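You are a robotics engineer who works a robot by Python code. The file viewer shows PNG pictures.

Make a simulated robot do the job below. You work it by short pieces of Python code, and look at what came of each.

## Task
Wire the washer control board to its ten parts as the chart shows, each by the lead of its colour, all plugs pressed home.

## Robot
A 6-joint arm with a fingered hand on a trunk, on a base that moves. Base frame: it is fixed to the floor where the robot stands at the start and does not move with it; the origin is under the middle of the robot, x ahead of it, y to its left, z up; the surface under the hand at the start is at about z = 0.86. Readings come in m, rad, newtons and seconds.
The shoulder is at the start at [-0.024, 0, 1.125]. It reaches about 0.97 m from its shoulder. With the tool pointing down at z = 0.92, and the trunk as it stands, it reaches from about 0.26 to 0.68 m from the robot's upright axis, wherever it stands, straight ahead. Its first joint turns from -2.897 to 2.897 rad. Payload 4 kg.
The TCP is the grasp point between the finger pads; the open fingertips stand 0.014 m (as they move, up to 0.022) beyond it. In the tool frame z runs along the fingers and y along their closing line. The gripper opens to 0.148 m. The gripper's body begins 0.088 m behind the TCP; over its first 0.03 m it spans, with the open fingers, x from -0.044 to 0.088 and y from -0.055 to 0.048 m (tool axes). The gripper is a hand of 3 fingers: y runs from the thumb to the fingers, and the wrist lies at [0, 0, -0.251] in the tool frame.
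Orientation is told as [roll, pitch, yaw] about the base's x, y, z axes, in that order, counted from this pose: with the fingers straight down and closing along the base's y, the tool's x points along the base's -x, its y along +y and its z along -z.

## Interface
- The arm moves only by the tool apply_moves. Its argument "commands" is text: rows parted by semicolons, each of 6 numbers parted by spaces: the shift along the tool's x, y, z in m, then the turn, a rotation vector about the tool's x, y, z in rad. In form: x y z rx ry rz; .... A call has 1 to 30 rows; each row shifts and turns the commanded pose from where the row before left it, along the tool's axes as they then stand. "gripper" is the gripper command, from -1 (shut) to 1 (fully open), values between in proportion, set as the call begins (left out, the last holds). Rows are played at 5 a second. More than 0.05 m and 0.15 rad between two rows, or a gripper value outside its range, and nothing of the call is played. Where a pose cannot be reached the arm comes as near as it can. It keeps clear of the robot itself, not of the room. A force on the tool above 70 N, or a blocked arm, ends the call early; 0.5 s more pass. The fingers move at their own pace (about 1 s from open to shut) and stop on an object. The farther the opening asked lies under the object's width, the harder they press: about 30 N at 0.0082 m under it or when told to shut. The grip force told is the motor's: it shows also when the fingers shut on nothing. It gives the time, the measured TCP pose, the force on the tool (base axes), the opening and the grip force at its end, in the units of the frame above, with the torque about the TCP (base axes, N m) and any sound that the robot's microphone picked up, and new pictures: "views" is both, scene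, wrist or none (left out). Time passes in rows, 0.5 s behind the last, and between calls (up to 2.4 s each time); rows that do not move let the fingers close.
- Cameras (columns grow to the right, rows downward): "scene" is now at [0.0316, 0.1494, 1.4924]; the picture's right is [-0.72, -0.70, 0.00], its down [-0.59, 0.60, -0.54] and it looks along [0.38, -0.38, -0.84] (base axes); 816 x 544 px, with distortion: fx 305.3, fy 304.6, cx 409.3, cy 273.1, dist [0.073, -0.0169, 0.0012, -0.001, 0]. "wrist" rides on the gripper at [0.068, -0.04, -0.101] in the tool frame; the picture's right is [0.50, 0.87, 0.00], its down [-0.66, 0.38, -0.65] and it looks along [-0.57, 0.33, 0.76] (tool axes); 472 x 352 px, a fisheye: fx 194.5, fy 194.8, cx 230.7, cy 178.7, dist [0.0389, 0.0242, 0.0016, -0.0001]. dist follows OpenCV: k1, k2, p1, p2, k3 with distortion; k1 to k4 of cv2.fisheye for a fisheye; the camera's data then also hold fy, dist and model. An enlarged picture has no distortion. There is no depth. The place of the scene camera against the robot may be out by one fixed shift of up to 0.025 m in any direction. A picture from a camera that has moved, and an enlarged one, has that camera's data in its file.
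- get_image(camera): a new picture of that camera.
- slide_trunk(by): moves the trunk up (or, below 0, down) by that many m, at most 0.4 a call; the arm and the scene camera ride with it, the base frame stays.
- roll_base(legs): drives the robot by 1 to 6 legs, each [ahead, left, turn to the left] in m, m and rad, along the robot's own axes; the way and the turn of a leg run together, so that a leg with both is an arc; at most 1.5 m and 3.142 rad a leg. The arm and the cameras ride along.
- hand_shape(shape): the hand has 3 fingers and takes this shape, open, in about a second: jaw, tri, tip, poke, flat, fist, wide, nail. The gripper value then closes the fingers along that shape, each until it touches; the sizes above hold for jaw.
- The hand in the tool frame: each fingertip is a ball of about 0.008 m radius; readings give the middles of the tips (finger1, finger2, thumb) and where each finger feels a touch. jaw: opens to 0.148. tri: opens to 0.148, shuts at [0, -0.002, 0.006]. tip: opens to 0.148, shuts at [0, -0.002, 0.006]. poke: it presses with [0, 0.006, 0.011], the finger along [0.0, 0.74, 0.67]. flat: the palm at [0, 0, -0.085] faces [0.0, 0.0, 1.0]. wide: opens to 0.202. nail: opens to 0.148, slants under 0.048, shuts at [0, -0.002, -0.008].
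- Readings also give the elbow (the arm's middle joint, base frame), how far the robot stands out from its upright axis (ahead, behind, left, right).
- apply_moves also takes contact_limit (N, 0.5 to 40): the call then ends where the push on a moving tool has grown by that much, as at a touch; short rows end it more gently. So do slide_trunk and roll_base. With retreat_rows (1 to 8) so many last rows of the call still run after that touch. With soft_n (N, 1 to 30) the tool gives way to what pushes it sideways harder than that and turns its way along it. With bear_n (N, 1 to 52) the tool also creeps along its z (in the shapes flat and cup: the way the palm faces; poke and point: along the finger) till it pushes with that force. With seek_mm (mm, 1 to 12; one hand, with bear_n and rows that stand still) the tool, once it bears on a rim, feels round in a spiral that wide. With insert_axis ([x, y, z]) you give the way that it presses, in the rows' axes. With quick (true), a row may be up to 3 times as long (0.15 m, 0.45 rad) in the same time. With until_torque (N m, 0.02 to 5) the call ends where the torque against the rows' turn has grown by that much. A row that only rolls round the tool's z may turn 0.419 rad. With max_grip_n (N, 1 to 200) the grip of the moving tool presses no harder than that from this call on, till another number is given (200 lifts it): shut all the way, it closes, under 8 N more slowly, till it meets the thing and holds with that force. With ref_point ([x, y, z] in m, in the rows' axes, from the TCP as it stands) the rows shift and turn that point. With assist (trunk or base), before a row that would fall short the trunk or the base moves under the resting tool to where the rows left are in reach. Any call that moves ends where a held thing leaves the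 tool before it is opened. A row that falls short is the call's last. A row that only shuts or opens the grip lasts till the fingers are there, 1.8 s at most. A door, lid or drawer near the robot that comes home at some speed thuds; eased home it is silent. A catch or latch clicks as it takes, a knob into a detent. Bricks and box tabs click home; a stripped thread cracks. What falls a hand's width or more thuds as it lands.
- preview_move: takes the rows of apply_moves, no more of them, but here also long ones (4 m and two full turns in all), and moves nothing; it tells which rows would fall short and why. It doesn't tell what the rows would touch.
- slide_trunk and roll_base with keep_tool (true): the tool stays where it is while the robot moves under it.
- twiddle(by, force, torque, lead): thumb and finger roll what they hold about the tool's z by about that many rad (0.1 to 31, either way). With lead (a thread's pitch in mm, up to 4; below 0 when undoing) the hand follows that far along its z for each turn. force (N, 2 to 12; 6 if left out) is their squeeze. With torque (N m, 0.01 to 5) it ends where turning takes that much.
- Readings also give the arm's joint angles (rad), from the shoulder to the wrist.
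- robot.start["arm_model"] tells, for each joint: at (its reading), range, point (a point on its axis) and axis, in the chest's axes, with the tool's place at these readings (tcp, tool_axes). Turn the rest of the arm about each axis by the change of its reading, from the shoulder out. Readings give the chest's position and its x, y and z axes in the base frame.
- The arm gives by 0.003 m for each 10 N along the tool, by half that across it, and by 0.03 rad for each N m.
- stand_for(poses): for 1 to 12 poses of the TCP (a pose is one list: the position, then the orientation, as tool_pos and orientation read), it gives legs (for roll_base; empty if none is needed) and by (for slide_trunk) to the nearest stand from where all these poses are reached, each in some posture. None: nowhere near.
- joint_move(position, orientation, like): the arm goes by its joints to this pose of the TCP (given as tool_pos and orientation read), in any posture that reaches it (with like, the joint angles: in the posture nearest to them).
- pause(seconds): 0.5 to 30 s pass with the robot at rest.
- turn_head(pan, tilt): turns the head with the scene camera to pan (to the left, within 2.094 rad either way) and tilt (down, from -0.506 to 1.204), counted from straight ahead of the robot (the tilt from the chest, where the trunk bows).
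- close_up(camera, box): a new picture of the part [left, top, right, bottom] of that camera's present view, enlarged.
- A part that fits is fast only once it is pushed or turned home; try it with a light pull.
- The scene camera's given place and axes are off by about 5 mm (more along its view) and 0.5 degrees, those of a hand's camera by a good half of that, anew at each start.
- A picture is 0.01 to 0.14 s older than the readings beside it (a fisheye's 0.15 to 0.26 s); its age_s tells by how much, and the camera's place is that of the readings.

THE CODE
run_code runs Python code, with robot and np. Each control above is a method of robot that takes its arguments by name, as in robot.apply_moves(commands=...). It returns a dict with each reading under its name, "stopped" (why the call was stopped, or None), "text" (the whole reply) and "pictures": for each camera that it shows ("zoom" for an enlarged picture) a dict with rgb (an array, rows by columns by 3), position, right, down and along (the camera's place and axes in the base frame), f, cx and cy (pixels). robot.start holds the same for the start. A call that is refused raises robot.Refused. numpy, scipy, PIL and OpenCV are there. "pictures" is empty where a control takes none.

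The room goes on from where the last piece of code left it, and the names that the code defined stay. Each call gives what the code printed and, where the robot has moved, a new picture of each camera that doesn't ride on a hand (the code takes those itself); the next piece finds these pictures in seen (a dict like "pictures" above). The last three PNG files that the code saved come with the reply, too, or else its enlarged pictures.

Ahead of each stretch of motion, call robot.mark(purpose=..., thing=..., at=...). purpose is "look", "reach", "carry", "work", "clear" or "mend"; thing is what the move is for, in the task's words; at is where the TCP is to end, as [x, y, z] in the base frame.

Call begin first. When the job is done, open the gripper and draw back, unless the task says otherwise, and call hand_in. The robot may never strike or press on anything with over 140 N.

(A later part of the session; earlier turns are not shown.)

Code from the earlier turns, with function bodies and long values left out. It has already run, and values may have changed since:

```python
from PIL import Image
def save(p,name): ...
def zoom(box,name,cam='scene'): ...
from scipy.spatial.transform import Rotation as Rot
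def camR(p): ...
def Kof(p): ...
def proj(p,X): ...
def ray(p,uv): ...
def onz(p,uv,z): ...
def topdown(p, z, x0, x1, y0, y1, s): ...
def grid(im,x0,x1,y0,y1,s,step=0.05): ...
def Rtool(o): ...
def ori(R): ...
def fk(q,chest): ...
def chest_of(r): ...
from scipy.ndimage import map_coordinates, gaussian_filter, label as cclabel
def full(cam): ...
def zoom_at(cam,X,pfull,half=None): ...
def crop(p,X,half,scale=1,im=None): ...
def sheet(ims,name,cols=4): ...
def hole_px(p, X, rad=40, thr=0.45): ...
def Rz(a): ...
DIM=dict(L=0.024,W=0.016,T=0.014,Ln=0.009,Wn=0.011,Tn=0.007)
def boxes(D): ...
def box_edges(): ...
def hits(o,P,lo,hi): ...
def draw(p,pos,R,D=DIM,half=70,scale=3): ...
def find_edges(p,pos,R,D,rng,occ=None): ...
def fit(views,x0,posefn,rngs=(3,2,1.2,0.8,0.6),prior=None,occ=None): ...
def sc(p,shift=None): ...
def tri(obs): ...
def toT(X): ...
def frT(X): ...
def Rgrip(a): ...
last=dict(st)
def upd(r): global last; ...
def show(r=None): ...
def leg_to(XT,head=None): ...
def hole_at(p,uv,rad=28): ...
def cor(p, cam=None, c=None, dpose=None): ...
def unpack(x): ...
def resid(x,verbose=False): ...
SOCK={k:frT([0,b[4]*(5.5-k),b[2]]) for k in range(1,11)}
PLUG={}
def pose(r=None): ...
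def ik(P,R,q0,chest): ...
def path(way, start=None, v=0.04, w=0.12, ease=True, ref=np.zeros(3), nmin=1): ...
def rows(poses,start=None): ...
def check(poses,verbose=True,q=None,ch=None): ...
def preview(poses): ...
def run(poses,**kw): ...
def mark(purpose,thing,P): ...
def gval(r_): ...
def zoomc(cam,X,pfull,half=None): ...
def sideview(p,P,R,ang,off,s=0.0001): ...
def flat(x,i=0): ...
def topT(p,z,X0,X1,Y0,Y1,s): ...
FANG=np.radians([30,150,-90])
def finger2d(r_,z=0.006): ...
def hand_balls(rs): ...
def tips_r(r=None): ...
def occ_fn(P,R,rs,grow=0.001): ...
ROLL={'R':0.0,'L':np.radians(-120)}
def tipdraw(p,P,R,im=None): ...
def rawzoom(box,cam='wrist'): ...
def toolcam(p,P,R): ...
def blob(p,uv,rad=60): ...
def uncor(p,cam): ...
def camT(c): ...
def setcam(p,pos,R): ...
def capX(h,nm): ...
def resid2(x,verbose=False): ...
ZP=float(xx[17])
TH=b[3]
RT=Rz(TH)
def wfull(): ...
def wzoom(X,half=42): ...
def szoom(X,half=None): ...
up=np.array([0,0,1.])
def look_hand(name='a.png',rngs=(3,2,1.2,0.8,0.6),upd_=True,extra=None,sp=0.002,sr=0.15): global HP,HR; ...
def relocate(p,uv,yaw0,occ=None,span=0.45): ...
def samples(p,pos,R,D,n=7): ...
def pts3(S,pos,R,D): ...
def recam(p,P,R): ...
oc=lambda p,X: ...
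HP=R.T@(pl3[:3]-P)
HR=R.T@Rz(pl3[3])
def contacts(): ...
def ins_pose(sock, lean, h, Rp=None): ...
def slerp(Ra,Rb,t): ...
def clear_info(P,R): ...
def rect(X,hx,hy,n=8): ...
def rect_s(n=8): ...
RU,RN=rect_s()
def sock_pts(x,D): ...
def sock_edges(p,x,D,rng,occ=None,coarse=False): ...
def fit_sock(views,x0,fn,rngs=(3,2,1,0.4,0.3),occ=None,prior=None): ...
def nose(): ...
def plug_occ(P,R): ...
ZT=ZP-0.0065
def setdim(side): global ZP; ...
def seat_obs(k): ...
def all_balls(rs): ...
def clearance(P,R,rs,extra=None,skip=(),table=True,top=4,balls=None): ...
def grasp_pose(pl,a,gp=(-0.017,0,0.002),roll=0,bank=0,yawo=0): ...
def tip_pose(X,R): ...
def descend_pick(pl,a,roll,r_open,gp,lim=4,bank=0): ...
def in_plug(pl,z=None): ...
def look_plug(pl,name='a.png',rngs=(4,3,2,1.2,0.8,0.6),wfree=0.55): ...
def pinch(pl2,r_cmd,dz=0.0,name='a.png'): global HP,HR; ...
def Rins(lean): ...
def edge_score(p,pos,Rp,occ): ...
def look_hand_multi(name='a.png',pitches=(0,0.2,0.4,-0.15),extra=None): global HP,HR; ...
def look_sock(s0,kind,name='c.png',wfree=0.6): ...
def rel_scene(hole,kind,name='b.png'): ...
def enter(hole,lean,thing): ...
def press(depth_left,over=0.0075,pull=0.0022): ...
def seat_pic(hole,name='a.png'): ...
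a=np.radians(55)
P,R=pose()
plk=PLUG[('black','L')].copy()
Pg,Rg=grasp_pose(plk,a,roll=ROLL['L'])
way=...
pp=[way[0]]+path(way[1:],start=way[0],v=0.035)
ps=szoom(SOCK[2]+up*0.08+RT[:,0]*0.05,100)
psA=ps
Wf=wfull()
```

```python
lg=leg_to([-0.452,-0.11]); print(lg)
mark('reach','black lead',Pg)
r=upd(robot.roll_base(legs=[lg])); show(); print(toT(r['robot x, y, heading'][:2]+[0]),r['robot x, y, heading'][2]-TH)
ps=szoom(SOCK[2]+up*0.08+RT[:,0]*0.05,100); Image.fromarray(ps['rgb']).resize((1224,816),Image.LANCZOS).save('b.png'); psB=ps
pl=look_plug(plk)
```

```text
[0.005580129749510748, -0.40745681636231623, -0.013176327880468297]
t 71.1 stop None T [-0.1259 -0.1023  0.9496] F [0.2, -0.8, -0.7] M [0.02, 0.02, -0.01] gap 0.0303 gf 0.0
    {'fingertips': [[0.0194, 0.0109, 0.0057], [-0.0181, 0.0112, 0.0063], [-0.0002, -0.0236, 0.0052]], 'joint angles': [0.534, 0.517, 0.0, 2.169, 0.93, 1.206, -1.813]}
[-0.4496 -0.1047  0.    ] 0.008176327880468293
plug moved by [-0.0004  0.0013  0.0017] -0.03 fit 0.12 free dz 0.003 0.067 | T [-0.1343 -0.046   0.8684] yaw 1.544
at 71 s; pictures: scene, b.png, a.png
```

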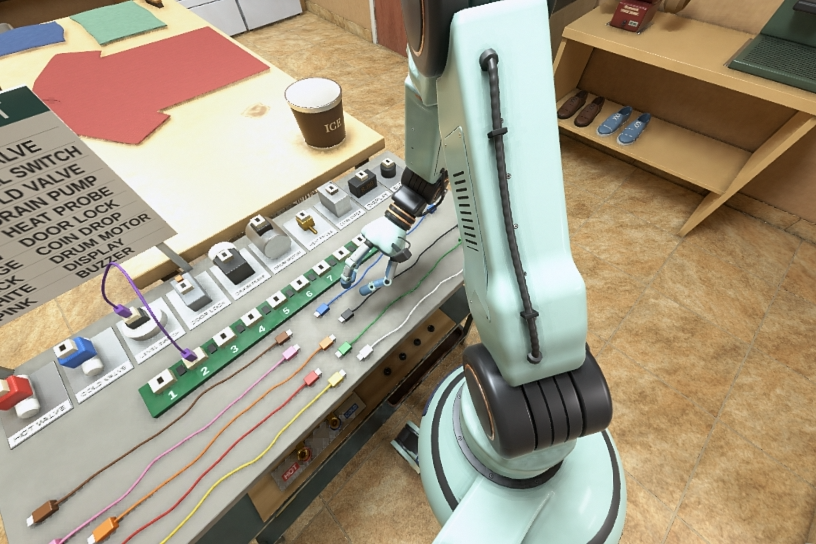

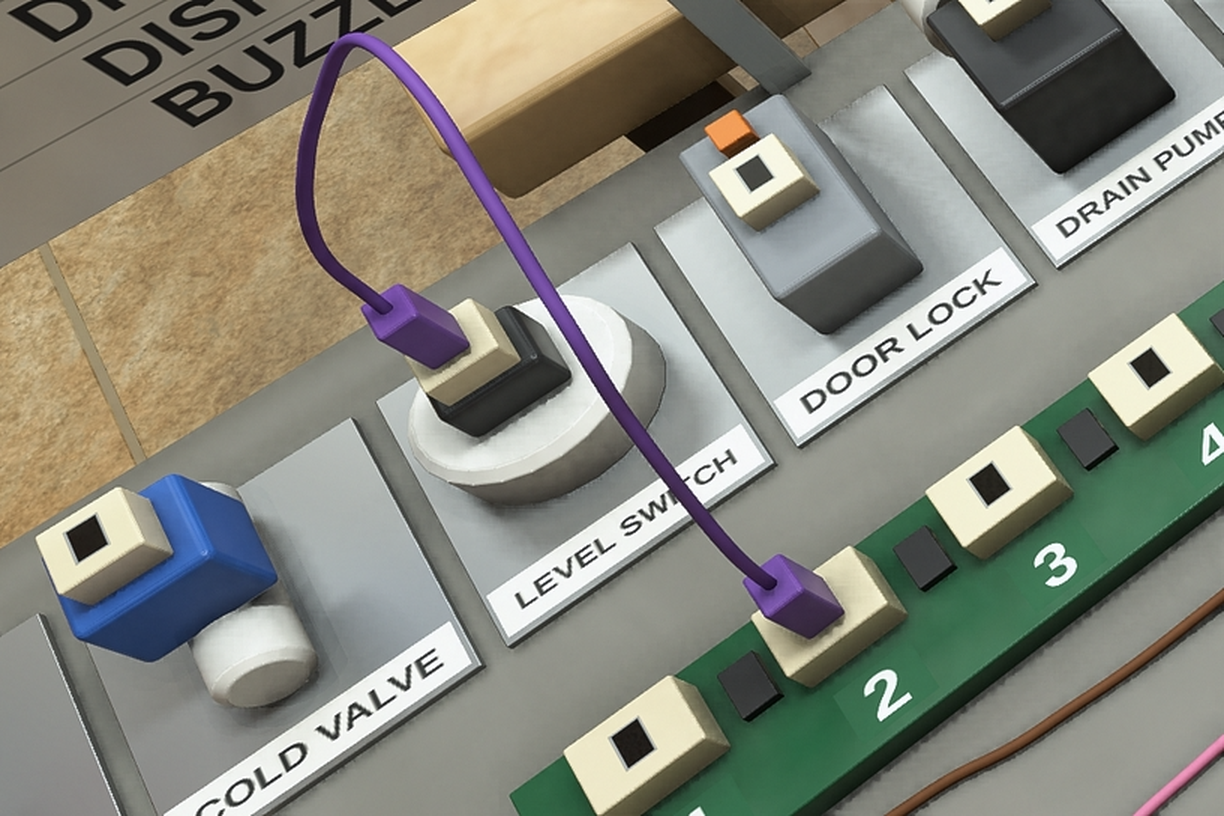

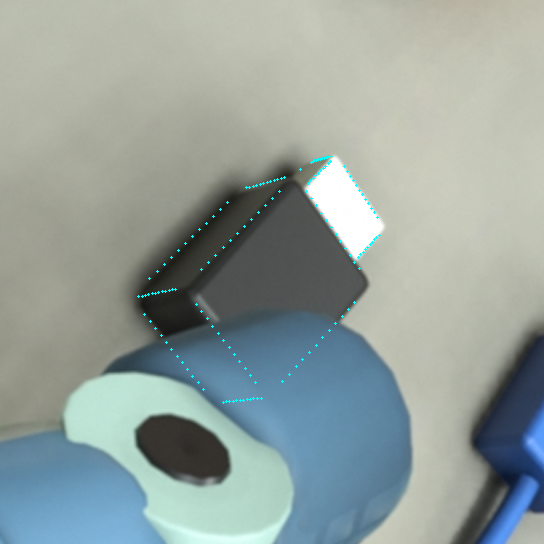

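```python
X,e=tri([(psA,np.array((520,75))/1.5),(psB,np.array((352,38))/1.5)]); print('purple apex',toT(X),e)
GPW=(-0.016,0,0.002)
def hover_pose(pl,a,roll,back=0.022,upw=0.019,bank=0):
    Pg,Rg=grasp_pose(pl,a,gp=GPW,roll=roll,bank=bank); return Pg-Rz(pl[3])[:,0]*back+up*upw,Rg
def plug_obs(skip=()):
    ex={}
    for k,v in PLUG.items():
        if k in skip or k[0] in DONE: continue
        c=np.array([[-0.024,-0.009],[-0.024,0.009],[0.009,0.007],[0.009,-0.007]]); T=np.array([toT(v[:3]+Rz(v[3])@np.r_[q,0]) for q in c])
        ex[k[0]+k[1]]=((T[:,0].min(),T[:,1].min(),0.85),(T[:,0].max(),T[:,1].max(),ZT+0.013))
    return ex
DONE={'purple'}
a=np.radians(55); pl[2]=ZP; pl[3]=(pl[3]+plk[3])/2
print(clearance(*grasp_pose(pl,a,gp=GPW,roll=ROLL['L']),[0.0223]*3,extra=plug_obs([('black','L')])))
r=run(path([hover_pose(pl,a,ROLL['L'])],v=0.02))
pl=look_plug(pl,'b.png')
Pg,Rg=descend_pick(pl,a,ROLL['L'],0.0223,GPW,lim=5)
pl2=look_plug(pl,rngs=(3,2,1.2,0.8,0.6)); in_plug(pl2)
```

```text
purple apex [0.1021 0.1807 1.0752] [0.001502111918209416, 0.0015021119182096713]
[(-2.7, 'table', 51), (21.9, 'blueL', 51), (33.6, 'orangeR', 25), (34.5, 'board', 35)]
t 72.5 stop None T [-0.1352 -0.0829  0.8974] F [0.1, 0.5, 0.0] M [-0.02, -0.01, 0.0] gap 0.0303 gf 0.0
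    {'fingertips': [[0.0194, 0.0109, 0.0057], [-0.0181, 0.0112, 0.0063], [-0.0002, -0.0236, 0.0052]], 'joint angles': [0.496, 0.632, 0.0, 2.208, 1.025, 1.107, -1.943], "joints allow a turn about the tool's z of": [4.887, -1.047]}
plug moved by [ 0.001   0.     -0.0005] 0.015 fit 0.067 free dz -0.0009 0.051 | T [-0.1333 -0.046   0.8662] yaw 1.573
clear [(-3.2, 'table', 51), (32.5, 'board', 35), (64.6, 's7', 35)]
t 74.8 stop stopped in row 8: the force on the tool changed by as much as was asked; the commanded pose now lies on the row's line, as far along as the tool got T [-0.1324 -0.0601  0.8815] F [0.3, -0.6, 2.1] M [-0.01, 0.07, 0.02] gap 0.029 gf 0.0
    {'fingertips': [[0.0194, 0.0109, 0.0057], [-0.0181, 0.0112, 0.0063], [0.0, -0.0223, 0.006]], 'touch': [None, None, [-0.0053, -0.0233, 0.0146]], 'joint angles': [0.436, 0.67, 0.0, 2.211, 1.087, 1.073, -1.974], "joints allow a turn about the tool's z of": [4.887, -1.047], 'stopped in row 8': "the force on the tool changed by as much as was asked; the commanded pose now lies on the row's line, as far along as the tool got"}
off target [0.0008 0.0008 0.0031] tips z [np.float64(0.0363), np.float64(0.0094), np.float64(0.0088)]
plug moved by [-0.0002  0.0008  0.0008] 0.003 fit 0.04 free dz 0.0006 0.032 | T [-0.1335 -0.0452  0.867 ] yaw 1.576
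   tip [ 0.0025 -0.0008  0.0295]
   tip [-0.0156 -0.0197  0.0026]
   tip [-0.0163  0.0184  0.002 ]
at 75 s; pictures: scene, b.png, a.png
```

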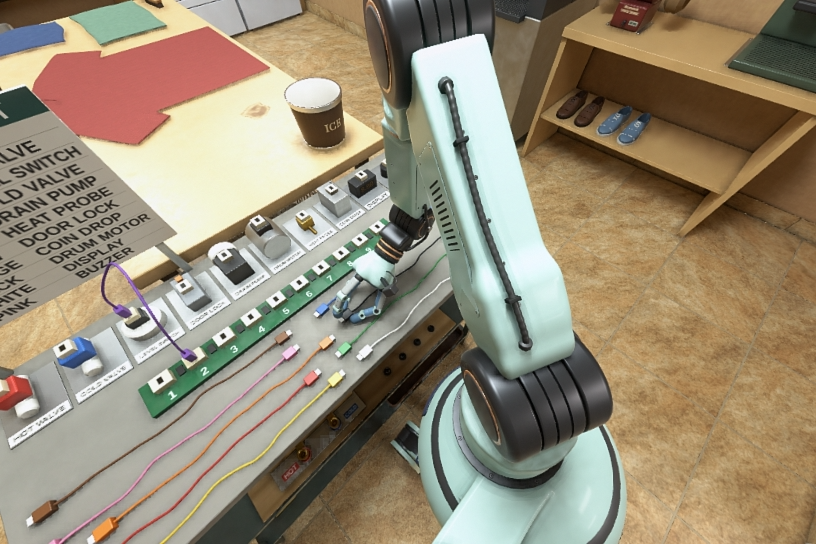

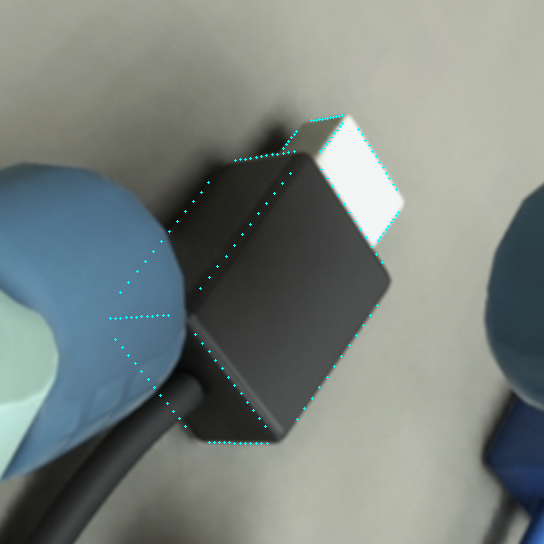

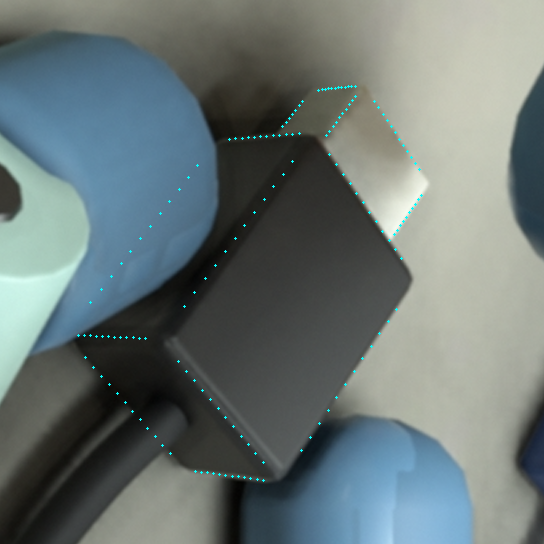

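```python
def pinch(pl2,r_cmd,dz=0.0,name='a.png'):
    global HP,HR
    P,R=pose(); Rp=Rz(pl2[3]); t=np.array(last['fingertips']); z=(P+t@R.T)[:,2]; side=np.argsort(z)[:2]
    off=(Rp.T@(P+R@t[side].mean(0)-pl2[:3]))[1]; d=-Rp[:,1]*off*0.6+up*dz
    r=run([(P+d,R),(P+d,R),(P+d,R)],gripper=gval(r_cmd)); P2,R2=pose()
    HP=R.T@(pl2[:3]-P+up*0.0015); HR=R.T@Rp
    look_hand_multi(name,pitches=(0,0.12))
P,R=pose(); r=run([(P-up*0.0022,R)])
pinch(pl2,0.0155,-0.0003)
```

```text
t 75.5 stop None T [-0.1326 -0.0605  0.8811] F [0.2, 0.5, 7.2] M [0.06, 0.12, 0.0] gap 0.0285 gf 0.0
    {'fingertips': [[0.0194, 0.0109, 0.0057], [-0.0181, 0.0112, 0.0063], [-0.0006, -0.0207, 0.0062]], 'touch': [None, [-0.0276, 0.0097, 0.0113], [-0.0044, -0.022, 0.0152]], 'joint angles': [0.436, 0.674, 0.0, 2.21, 1.087, 1.073, -1.974], "joints allow a turn about the tool's z of": [4.887, -0.873]}
t 76.6 stop None T [-0.133  -0.0602  0.8791] F [-0.4, -1.4, 0.1] M [0.01, 0.01, -0.04] gap 0.0183 gf 6.7
    {'mean force': [-0.01, -0.23, 0.62], 'fingertips': [[0.005, 0.0023, 0.0005], [-0.0127, 0.0109, 0.005], [-0.0002, -0.0153, 0.0054]], 'touch': [[0.0, 0.0048, 0.0085], [-0.0101, 0.006, 0.005], [-0.0014, -0.0098, 0.0054]], 'joint angles': [0.436, 0.677, 0.0, 2.211, 1.091, 1.07, -1.983], "joints allow a turn about the tool's z of": [4.887, -0.873]}
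in hand shift [ 0.     -0.0018  0.0031 -0.1046  0.068   0.074 ] fit 0.036 score 29
   lean 30.9 deg
   tip [-0.0123  0.0003  0.014 ] touch [-0.0073 -0.004   0.0067]
   tip [-0.0152 -0.0144  0.0005] touch [-0.0149 -0.0089  0.0009]
   tip [-0.0139  0.0145  0.0015] touch [-0.0135  0.009   0.0024]
at 77 s; pictures: scene, a.png
```

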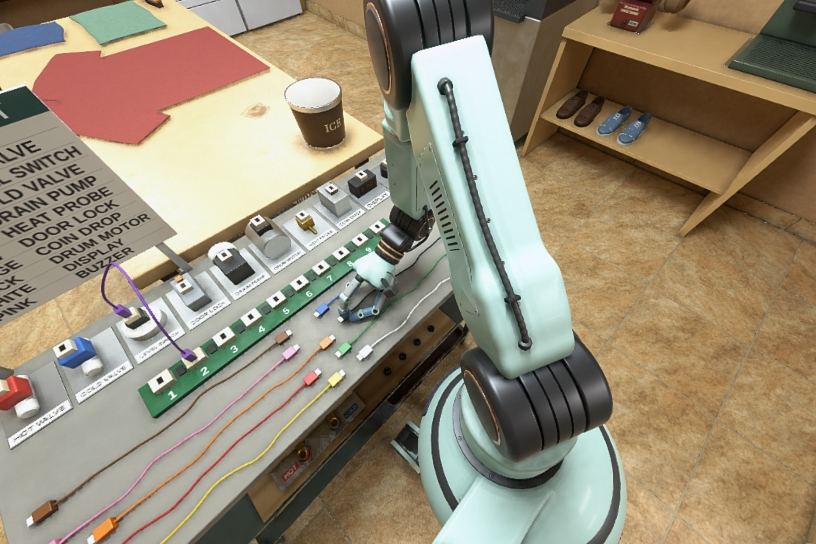

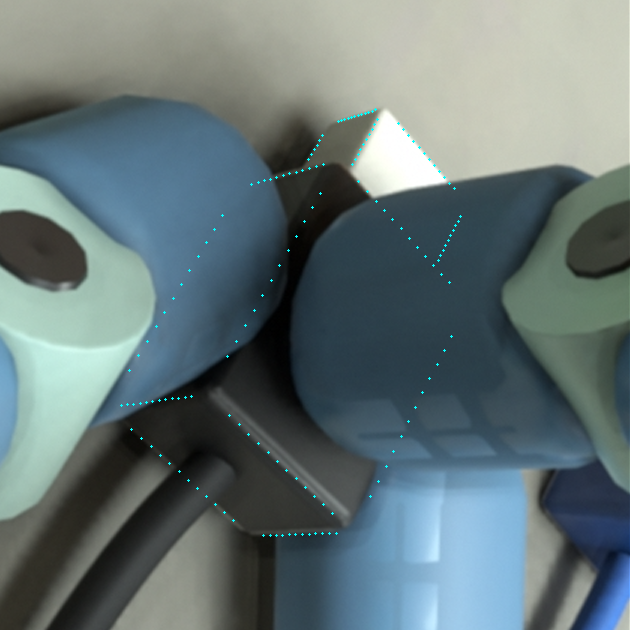

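```python
def hand_balls(rs):
    out=[]
    for an,r_ in zip(FANG,rs):
        J=finger2d(*r_) if np.ndim(r_) else finger2d(r_)
        for i,(ra,rb,n) in enumerate(((0.0105,0.0105,10),(0.009,0.009,8),(0.0095,0.0088,8))):
            for t in np.linspace(0,1,n):
                q=J[i]*(1-t)+J[i+1]*t; out.append([q[0]*np.cos(an),q[0]*np.sin(an),q[1],ra*(1-t)+rb*t])
    return np.array(out)
def tips_r(r=None):
    t=np.array((r or last)['fingertips']); return np.c_[t[:,0]*np.cos(FANG)+t[:,1]*np.sin(FANG),t[:,2]]
def carry_to(key,lean,vias,thing,h=0.013,v=0.035,go=True,lift=0.025,extra=None):
    P,R=pose(); Pi,Ri=ins_pose(SOCK[key],lean,h)
    way=[(P+up*lift,R)]+[(frT(X),slerp(R,Ri,t) if np.isscalar(t) else t) for X,t in vias]+[(Pi+up*0.02,Ri),(Pi,Ri)]
    pp=path(way,v=v); Q,e=check(pp); rs=tips_r(); B=all_balls(rs)
    print('path clear',min(clearance(P_,R_,rs,top=1,balls=B,extra=extra)[0] for P_,R_ in pp[2:]),'seat',clearance(*ins_pose(SOCK[key],lean,-0.009),rs,top=3,extra=extra)); clear_info(Pi,Ri)
    if not go or e>0.002: return pp
    mark('carry',thing,Pi-up*0.022); run(pp); return pp
def aim(key,scene=False):
    kind='board' if isinstance(key,int) else 'part'
    look_hand_multi('a.png',pitches=(0,0.12,-0.12)); hole=look_sock(SOCK[key],kind)
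    if scene: hole=rel_scene(hole,kind)
    return hole
pp=carry_to(8,1,[((-0.07,-0.10,0.955),0.5)],'black lead to board socket 8')
hole=aim(8)
```

```text
n 16 ikerr 0.0000 max dq [0.06 0.11 0.   0.05 0.21 0.09 0.24] end q [-0.19  0.51  0.    1.9  -0.75  0.88  0.38] min|q6| 0.63
path clear (25.5, 's8', 25) seat [(3.5, 's8', 25), (5.3, 's7', 18), (13.3, 'c7', 22)]
  wrist [-0.0015 -0.0117  1.1397] cam [-0.0647 -0.0445  0.9871] maxX fingers 0.048 low 0.912 tilt 30.9
t 80.3 stop None T [-0.0002 -0.1416  0.924 ] F [-0.6, 0.0, 0.4] M [0.0, 0.01, 0.01] gap 0.0193 gf 7.3
    {'fingertips': [[0.0073, 0.0039, 0.0023], [-0.0158, 0.0091, 0.005], [-0.0002, -0.0153, 0.0054]], 'touch': [None, [-0.0118, 0.0042, 0.0049], [-0.0026, -0.011, 0.005]], 'joint angles': [-0.185, 0.511, 0.0, 1.901, -0.759, 0.869, 0.389], "joints allow a turn about the tool's z of": [2.618, -3.316]}
in hand shift [ 0.0003  0.0013 -0.0024  0.1427 -0.117  -0.0792] fit 0.039 score 33
   lean 37.5 deg
   tip [-0.0076  0.0013  0.017 ] touch None
   tip [-0.016  -0.0153  0.0021] touch [-0.0155 -0.009   0.0028]
   tip [-0.0149  0.0137  0.0019] touch [-0.0152  0.0088  0.0024]
socket shift [0.0016 0.0011 0.    ] yaw -0.001 fit 0.017 | free [0.0012 0.0017 0.0006] 0.007 [8 8 8 8] | nose-hole [-0.0002 -0.0023  0.0124]
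at 81 s; pictures: scene, a.png, c.png
```

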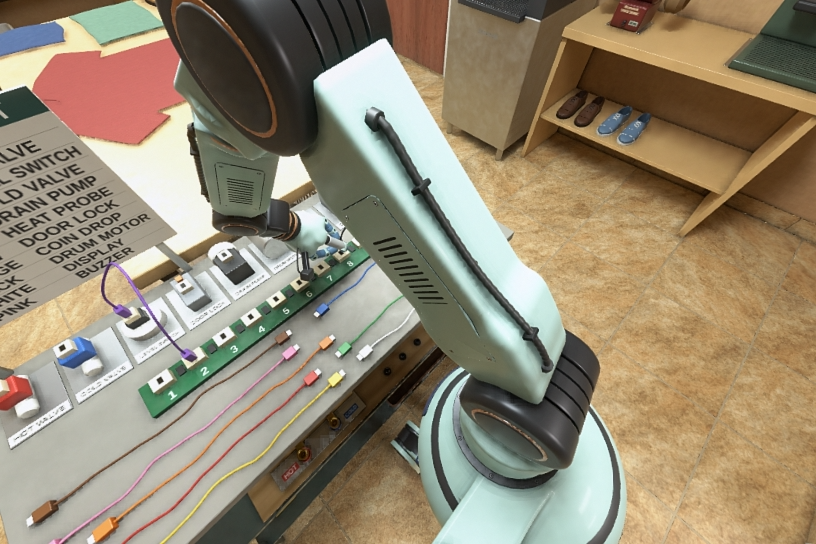

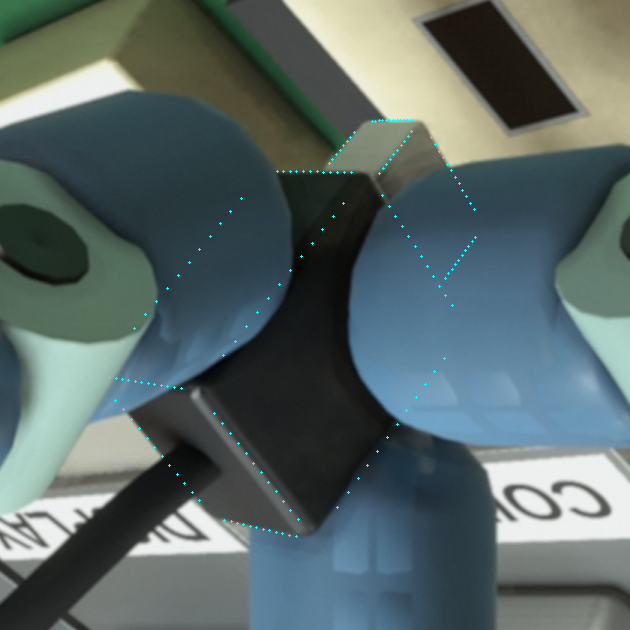

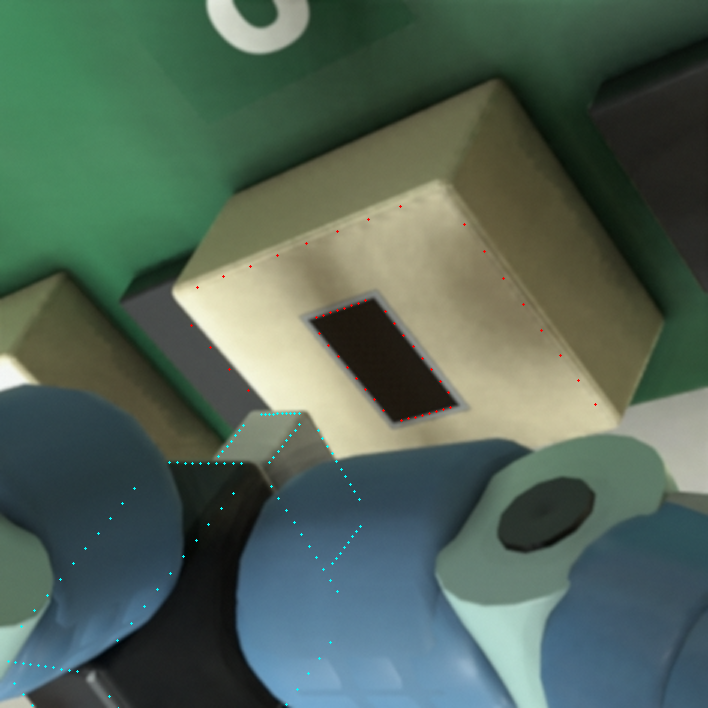

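```python
def pinch_pt():
    T_=[np.array(t) for t in last['fingertips']]; L_=[HR.T@(t-HP) for t in T_]; i=np.argsort([-abs(l[1]) for l in L_])[:2]; return (T_[i[0]]+T_[i[1]])/2
def upright(P,R,ang):
    # turn the hand about the pinch axis toward the plug's own axis
    G=P+R@pinch_pt(); ax=R@HR[:,1]; Rd=Rot.from_rotvec(-ax*ang).as_matrix(); R2=Rd@R
    return G-R2@pinch_pt(),R2
for dg in (0,6,10,14):
    for h in (-0.003,-0.009):
        P_,R_=upright(*ins_pose(SOCK[8],1,h),np.radians(dg)); print(dg,h,'tilt %.0f'%np.degrees(np.arccos(-R_[2,2])),clearance(P_,R_,tips_r(),top=2),'open',clearance(P_,R_,[0.0223]*3,top=2))
```

```text
0 -0.003 tilt 38 [(4.0, 's7', 18), (4.8, 's8', 25)] open [(-4.7, 's7', 20), (0.3, 's8', 25)]
0 -0.009 tilt 38 [(-1.6, 's7', 18), (-1.2, 's8', 25)] open [(-10.4, 's7', 19), (-3.0, 'c7', 25)]
6 -0.003 tilt 32 [(6.4, 's8', 25), (7.8, 's7', 18)] open [(-0.8, 's7', 21), (3.0, 's8', 25)]
6 -0.009 tilt 32 [(0.4, 's8', 25), (1.9, 's7', 18)] open [(-6.5, 's7', 20), (-0.4, 'c7', 25)]
10 -0.003 tilt 28 [(7.5, 's8', 25), (10.5, 's7', 18)] open [(1.6, 's7', 21), (4.8, 's8', 25)]
10 -0.009 tilt 28 [(1.6, 's8', 25), (4.5, 's7', 18)] open [(-4.2, 's7', 21), (1.4, 'c7', 25)]
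14 -0.003 tilt 24 [(8.7, 's8', 25), (13.1, 's7', 19)] open [(3.8, 's7', 22), (6.6, 's8', 25)]
14 -0.009 tilt 24 [(2.7, 's8', 25), (7.2, 's7', 18)] open [(-1.7, 's7', 21), (3.4, 'c7', 25)]
at 81 s; pictures: none, as the robot has not moved
```

```python
def square(hole,lean,key,h=0.007):
    P,R=pose(); Pi,Ri=ins_pose(hole,lean,h); ang=Rot.from_matrix(Ri@R.T).magnitude(); print('turn %.3f'%ang)
    if ang<0.06: return hole
    run(path([(Pi,Ri)],v=0.006,w=0.08,ease=False,ref=HP+HR[:,0]*DIM['Ln']))
    look_hand_multi('a.png',pitches=(0,)); return look_sock(hole,'board' if isinstance(key,int) else 'part')
hole=square(hole,1,8)
```

```text
turn 0.204
t 82.3 stop None T [-0.001  -0.1383  0.9176] F [-0.1, 0.7, -0.1] M [-0.04, 0.03, 0.02] gap 0.0193 gf 7.2
    {'fingertips': [[0.0066, 0.0048, 0.0011], [-0.0158, 0.0091, 0.005], [-0.0001, -0.0168, 0.0055]], 'touch': [None, [-0.0116, 0.0045, 0.0045], [-0.0034, -0.011, 0.0051]], 'joint angles': [-0.243, 0.567, 0.0, 1.881, -0.859, 0.949, 0.349], "joints allow a turn about the tool's z of": [2.618, -3.316]}
in hand shift [ 0.0003 -0.0001 -0.0002  0.0043 -0.0131  0.0123] fit 0.029 score 37
   lean 38.3 deg
   tip [-0.0087  0.0003  0.0178] touch None
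   tip [-0.0164 -0.0151  0.0024] touch [-0.0159 -0.009   0.0036]
   tip [-0.0154  0.0151  0.0015] touch [-0.0157  0.0085  0.002 ]
socket shift [-0.0043 -0.0007  0.    ] yaw 0.004 fit 0.029 | free [-0.0036 -0.0016 -0.0008] 0.010 [8 8 8 1] | nose-hole [ 0.0024 -0.0008  0.0068]
at 83 s; pictures: scene, a.png, c.png
```

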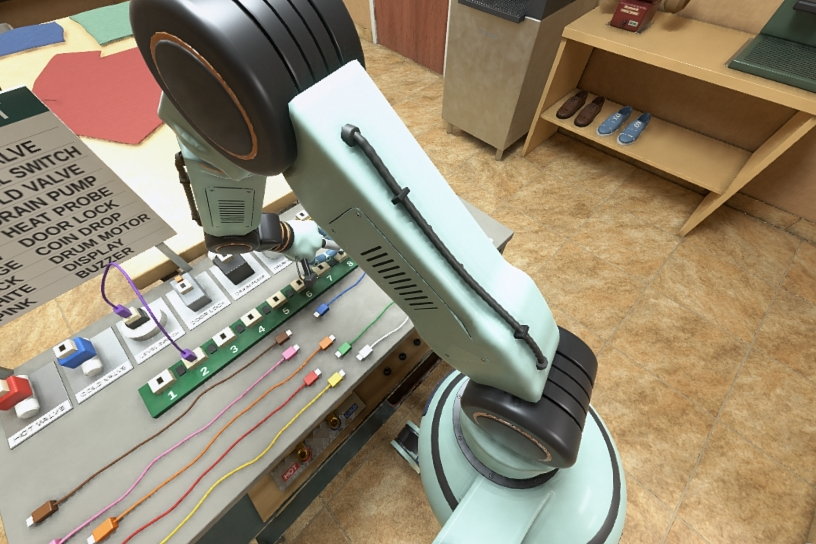

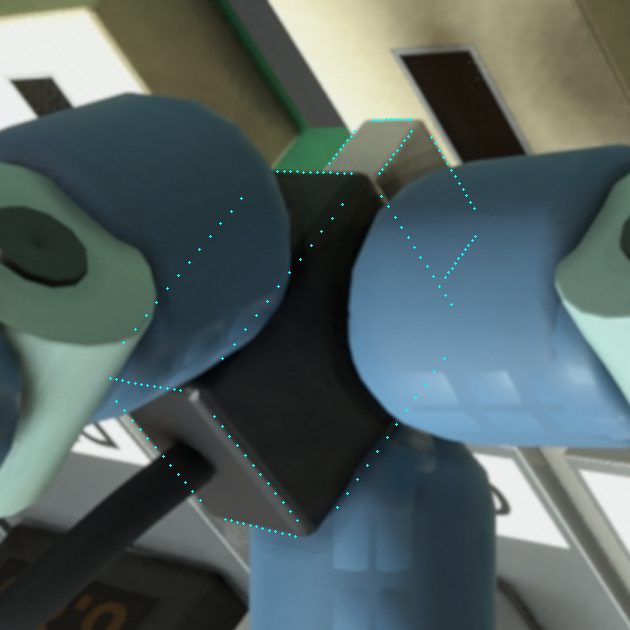

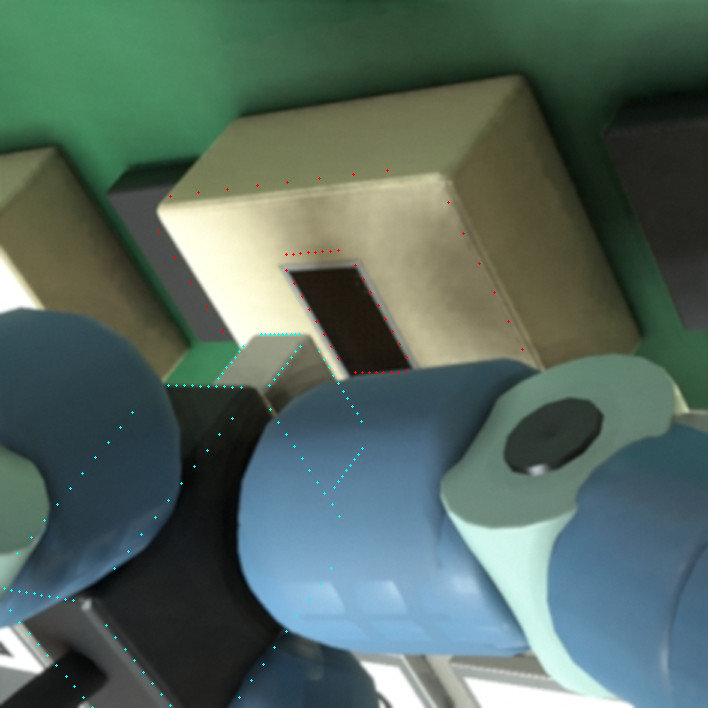

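```python
_sock_edges=sock_edges
def sock_edges(p,x,D,rng,occ=None,coarse=False):
    u,nn,w=_sock_edges(p,x,D,rng,occ,coarse); m=len(RU)
    X,N=sock_pts(x,D); F=onz(p,u,x[2]); side=np.where(np.arange(len(X))<m,-0.0012,0.0013)
    if 'sm' not in p: p['sm']=gaussian_filter(p['rgb'].astype(float),(1.0,1.0,0))
    q=proj(p,F+N*side[:,None]); c=np.stack([map_coordinates(p['sm'][...,k],[q[:,1],q[:,0]],order=1,mode='nearest') for k in range(3)],1)
    cream=(c[:,0]>=c[:,2]+2)&(c[:,1]<=c[:,0]+12)&(c[:,0]>70)
    q=proj(p,F-N*0.001); ci=map_coordinates(p['sm'][...,0],[q[:,1],q[:,0]],order=1,mode='nearest')
    dark=(np.arange(len(X))<m)|(ci<0.85*c[:,0])
    return u,nn,w*cream*dark
hole=look_sock(SOCK[8],'board')
```

```text
socket shift [-0.0009  0.0003  0.    ] yaw 0.000 fit 0.009 | free [-0.0005 -0.0003 -0.0005] 0.006 [7 8 0 8] | nose-hole [ 0.0003 -0.0004  0.0071]
at 83 s; pictures: c.png
```

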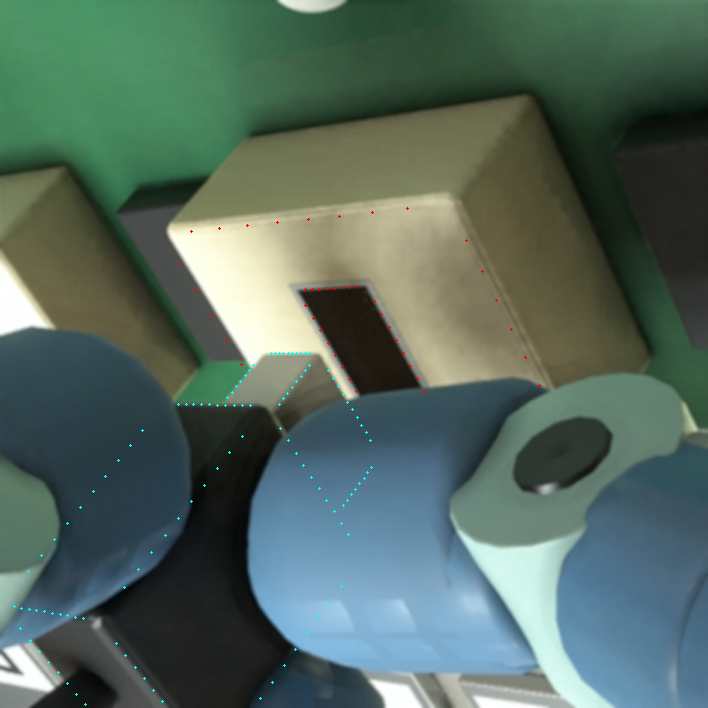

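```python
def enter(hole,lean,thing,depth=0.0032):
    h0=(nose()-hole)[2]; hs=[h for h in (0.014,0.010,0.0065,0.004,0.002,0.0005,-0.001,-0.002) if h<h0-0.001]+[-depth]*3
    pp=[ins_pose(hole,lean,h) for h in hs]
    mark('work',thing,ins_pose(hole,lean,-0.009)[0])
    r=run(pp,contact_limit=3.5); d=(nose()-hole)@RT; print('nose-hole',d,'rows',len(pp))
    return r['stopped'] is None and r.get('mean force',r['wrist_force'])[2]<2.2, d
def press(depth_left,over=0.0075,pull=0.0012,turn=0.0):
    P,R=pose(); tot=depth_left+over; k=int(np.ceil(tot/0.0022))
    def at(d,f): 
        P_,R_=upright(P,R,turn*f); return P_-up*d,R_
    pp=[at(tot*(i+1)/k,min(1,(i+1)/3)) for i in range(k)]+[at(tot,1)]
    pp+=[at(depth_left+over*0.45,1)]+[at(depth_left-pull,1)]*3
    r=run(pp,contact_limit=25); print('sunk',(pose()[0]-P)@RT); return r
ok,d=enter(hole,1,'black plug into board socket 8'); print(ok)
seat_pic(hole)
```

```text
t 84.6 stop stopped in row 7: the force on the tool changed by as much as was asked; the commanded pose now lies on the row's line, as far along as the tool got T [-0.0014 -0.136   0.9083] F [0.2, -0.2, 1.0] M [-0.01, -0.01, -0.03] gap 0.018 gf 12.6
    {'fingertips': [[0.0019, 0.0013, -0.0011], [-0.0146, 0.0098, 0.0048], [0.0002, -0.0143, 0.0046]], 'touch': [[-0.0001, -0.0022, 0.0069], [-0.0108, 0.0045, 0.0046], [-0.0018, -0.011, 0.004]], 'joint angles': [-0.253, 0.588, 0.0, 1.895, -0.904, 0.935, 0.408], "joints allow a turn about the tool's z of": [2.618, -3.316], 'stopped in row 7': "the force on the tool changed by as much as was asked; the commanded pose now lies on the row's line, as far along as the tool got"}
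nose-hole [ 0.0005  0.0016 -0.002 ] rows 8
False
at 85 s; pictures: scene, a.png
```

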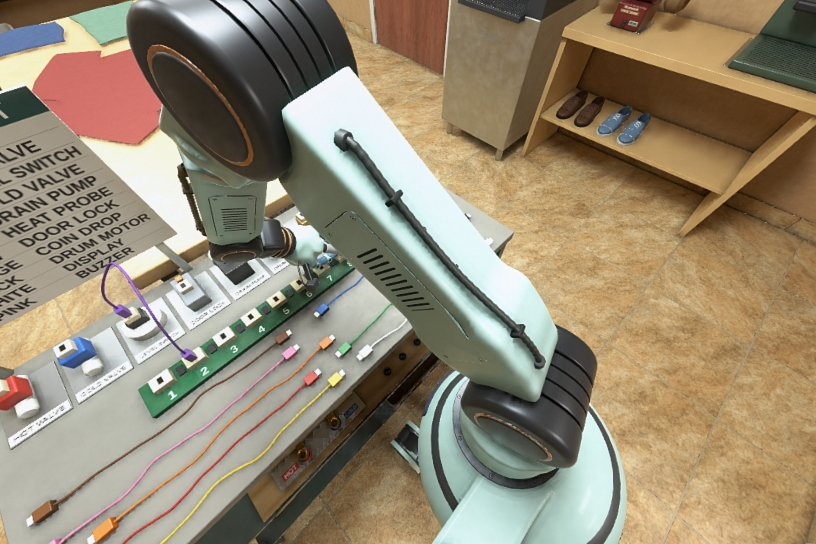

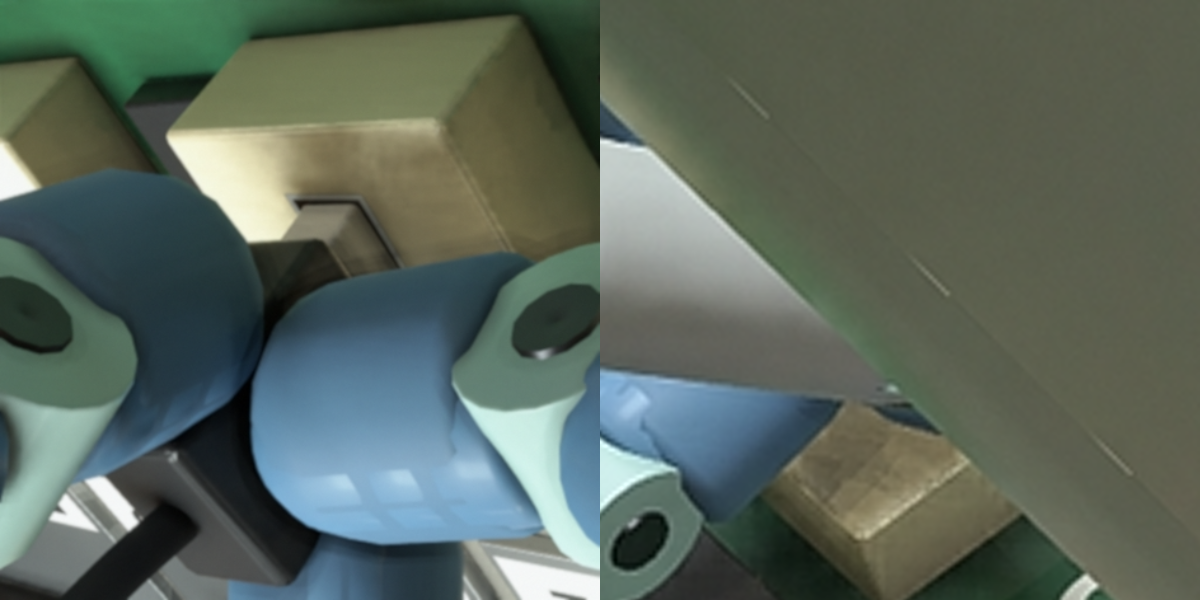

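```python
r=press(0.0066,turn=np.radians(11)); seat_pic(hole)
```

```text
t 87.5 stop None T [ 0.0011 -0.1365  0.9026] F [-1.3, 0.8, -1.3] M [0.01, 0.01, -0.03] gap 0.0166 gf 7.8
    {'mean force': [-0.62, 0.19, -2.01], 'fingertips': [[0.0027, 0.0022, 0.0001], [-0.014, 0.0086, 0.0059], [0.0002, -0.0143, 0.0046]], 'touch': [None, [-0.0104, 0.0054, 0.0052], [-0.0026, -0.011, 0.0062]], 'joint angles': [-0.169, 0.529, 0.0, 1.925, -0.756, 0.771, 0.232], "joints allow a turn about the tool's z of": [2.793, -3.142], 'heard': 'snap'}
sunk [ 0.0024 -0.0005 -0.0057]
at 87 s; pictures: scene, a.png
```

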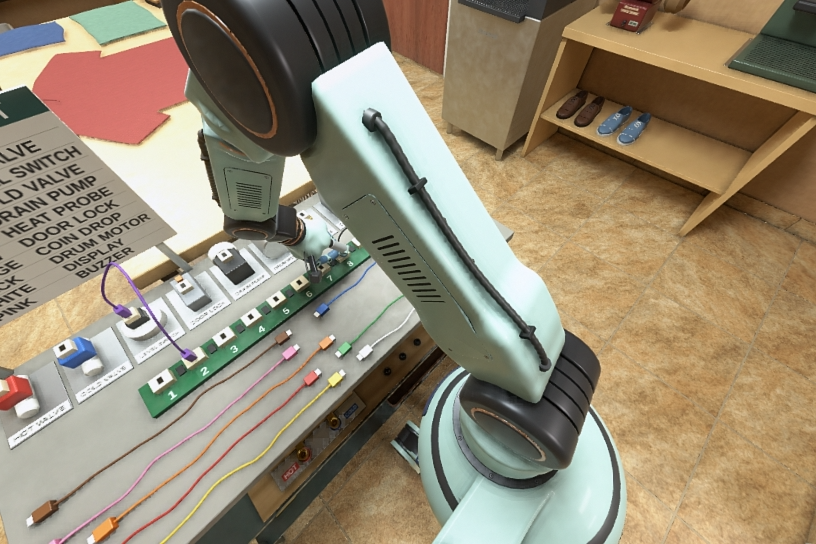

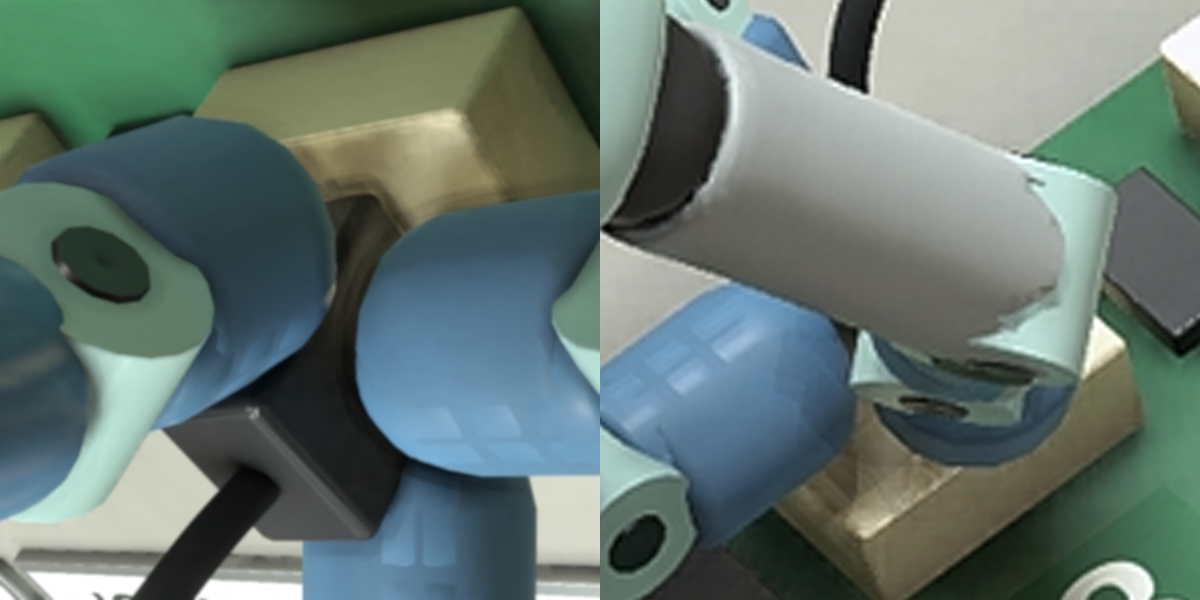

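```python
seat_obs(8)
def leave(way,thing,v=0.035,r_open=0.0223,back=0.03,purpose='clear',go=True,**kw):
    P,R=pose(); w0=(P+up*0.001,R); pp=[w0]+path([(P-R[:,2]*back+up*0.006,R)]+way,start=w0,v=v); Q,e=check(pp); B=all_balls([r_open]*3)
    print('path clear',min(clearance(P_,R_,None,top=1,balls=B)[0] for P_,R_ in pp[3:]))
    if go and e<0.002: mark(purpose,thing,way[-1][0]); run(pp,gripper=gval(r_open),**kw)
    return pp
def views(X,half=100,w=True):
    ps=szoom(X,half); Image.fromarray(ps['rgb']).resize((1224,816),Image.LANCZOS).save('b.png')
    Wf=wfull()
    if w: Image.fromarray(Wf['rgb']).resize((944,704),Image.LANCZOS).save('a.png')
    return ps,Wf
P,R=pose(); ple=PLUG[('black','R')].copy(); ple[3]-=0.2
_,Rh=grasp_pose(ple,np.radians(48),roll=ROLL['R'])
pp=leave([(frT([-0.09,-0.15,0.99]),slerp(R,Rh,0.45)),(frT([-0.12,-0.34,0.975]),Rh)],'black lead')
ps,Wf=views(frT([-0.1,-0.35,0.88]))
```

```text
n 14 ikerr 0.0000 max dq [0.09 0.06 0.   0.08 0.1  0.08 0.12] end q [ 0.14  0.35  0.    2.21 -1.14  0.93 -0.57] min|q6| 0.77
path clear (35.1, 'plug_8', 51)
t 90.7 stop None T [-0.1243 -0.3416  0.9746] F [0.1, 0.4, 1.1] M [0.0, 0.01, 0.0] gap 0.028 gf 0.0
    {'fingertips': [[0.019, 0.0109, 0.0055], [-0.0188, 0.0106, 0.0066], [-0.0001, -0.0222, 0.0061]], 'joint angles': [0.15, 0.351, 0.0, 2.218, -1.147, 0.923, -0.565], "joints allow a turn about the tool's z of": [3.491, -2.443]}
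at 91 s; pictures: scene, b.png, a.png
```

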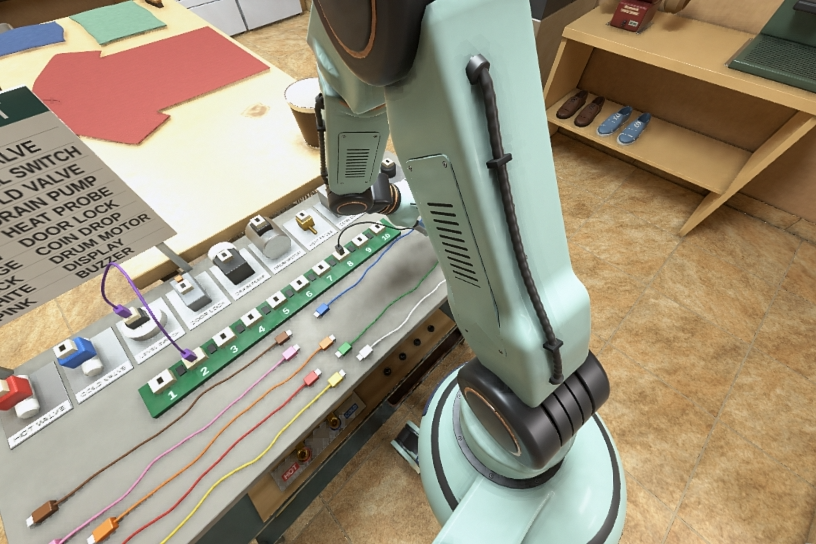

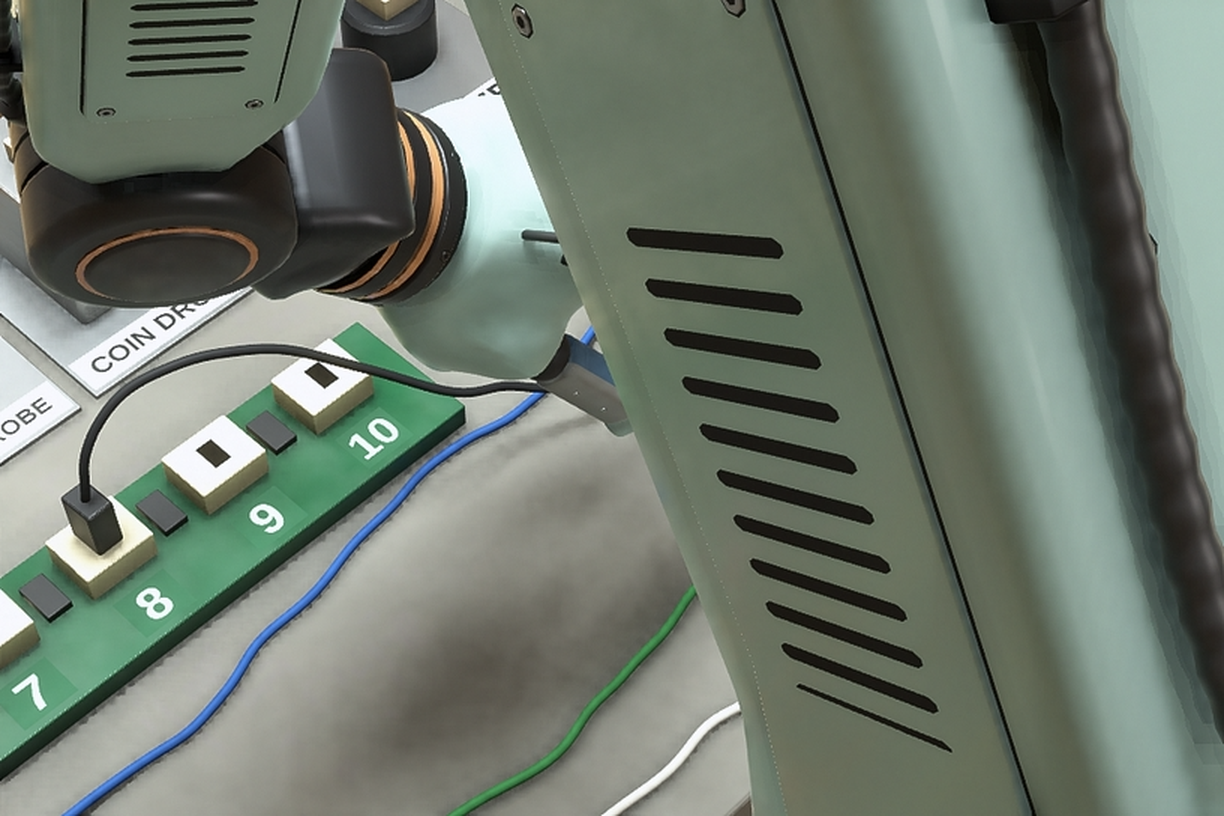

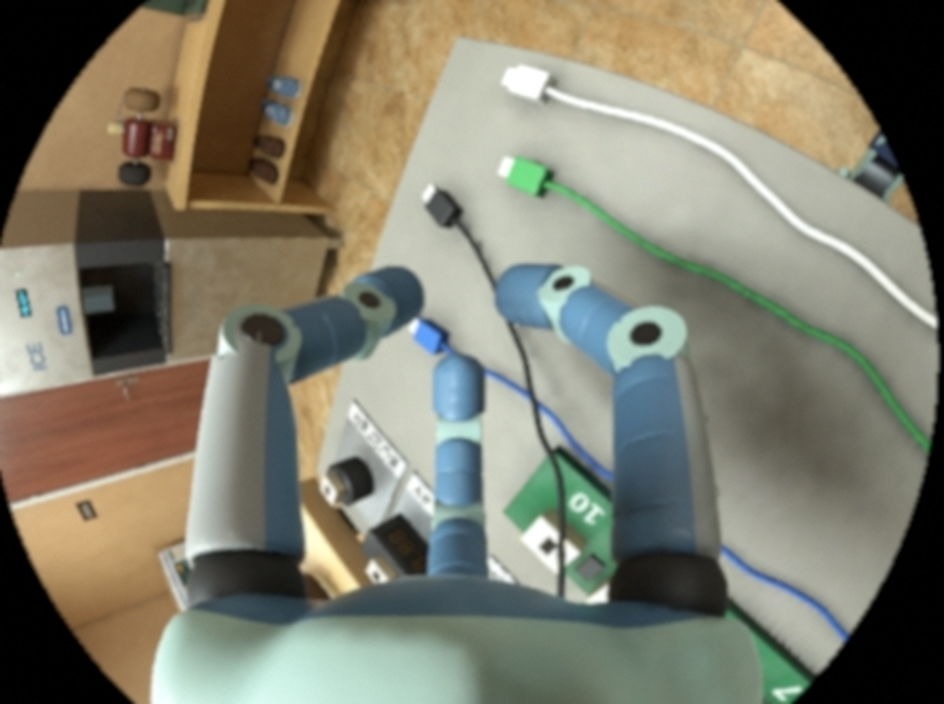

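```python
def locate_w(Wf,uv,uv_cable,side=None,name='a.png'):
    # plug body at pixel uv (of the doubled picture), its cable leaving toward uv_cable
    P,R=pose(); occ=occ_fn(P,R,tips_r(),0.002); best=None
    for sd_ in ((False,True) if side is None else (side,)):
        setdim(sd_); c=onz(Wf,np.array(uv)/2,ZP+0.002)[0]; cb=onz(Wf,np.array(uv_cable)/2,ZP)[0]; yaw=np.arctan2(*(c-cb)[[1,0]])
        pw=wzoom(c,34); pl=relocate(pw,proj(pw,np.r_[c[:2],ZP+0.0062])[0],yaw,occ,span=0.35); s_=edge_score(pw,pl[:3],Rz(pl[3]),occ); print('side',sd_,toT(pl[:3]),'yaw %.3f'%((pl[3]-TH+np.pi)%(2*np.pi)-np.pi),'score %.0f'%s_)
        if best is None or s_>best[0]: best=(s_,sd_,pl,pw)
    setdim(best[1]); Image.fromarray(draw(best[3],best[2][:3],Rz(best[2][3]),half=150,scale=2)).save(name); return best[2]
pl=locate_w(Wf,(441,205),(470,238))
for ad in (55,58): print(clearance(*grasp_pose(pl,np.radians(ad),gp=GPW,roll=ROLL['R']),[0.0223]*3,extra=plug_obs([('black','L'),('black','R')])))
```

```text
side False [-0.1344 -0.4793  0.8667] yaw -1.848 score 58
side True [-0.137  -0.4777  0.8692] yaw -1.806 score 13
[(-2.7, 'table', 25), (-1.8, 'greenR', 14), (13.6, 'blueR', 35), (51.6, 'whiteR', 9)]
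[(-2.7, 'table', 25), (-2.1, 'greenR', 9), (12.7, 'blueR', 35), (51.7, 'whiteR', 9)]
at 91 s; pictures: a.png
```

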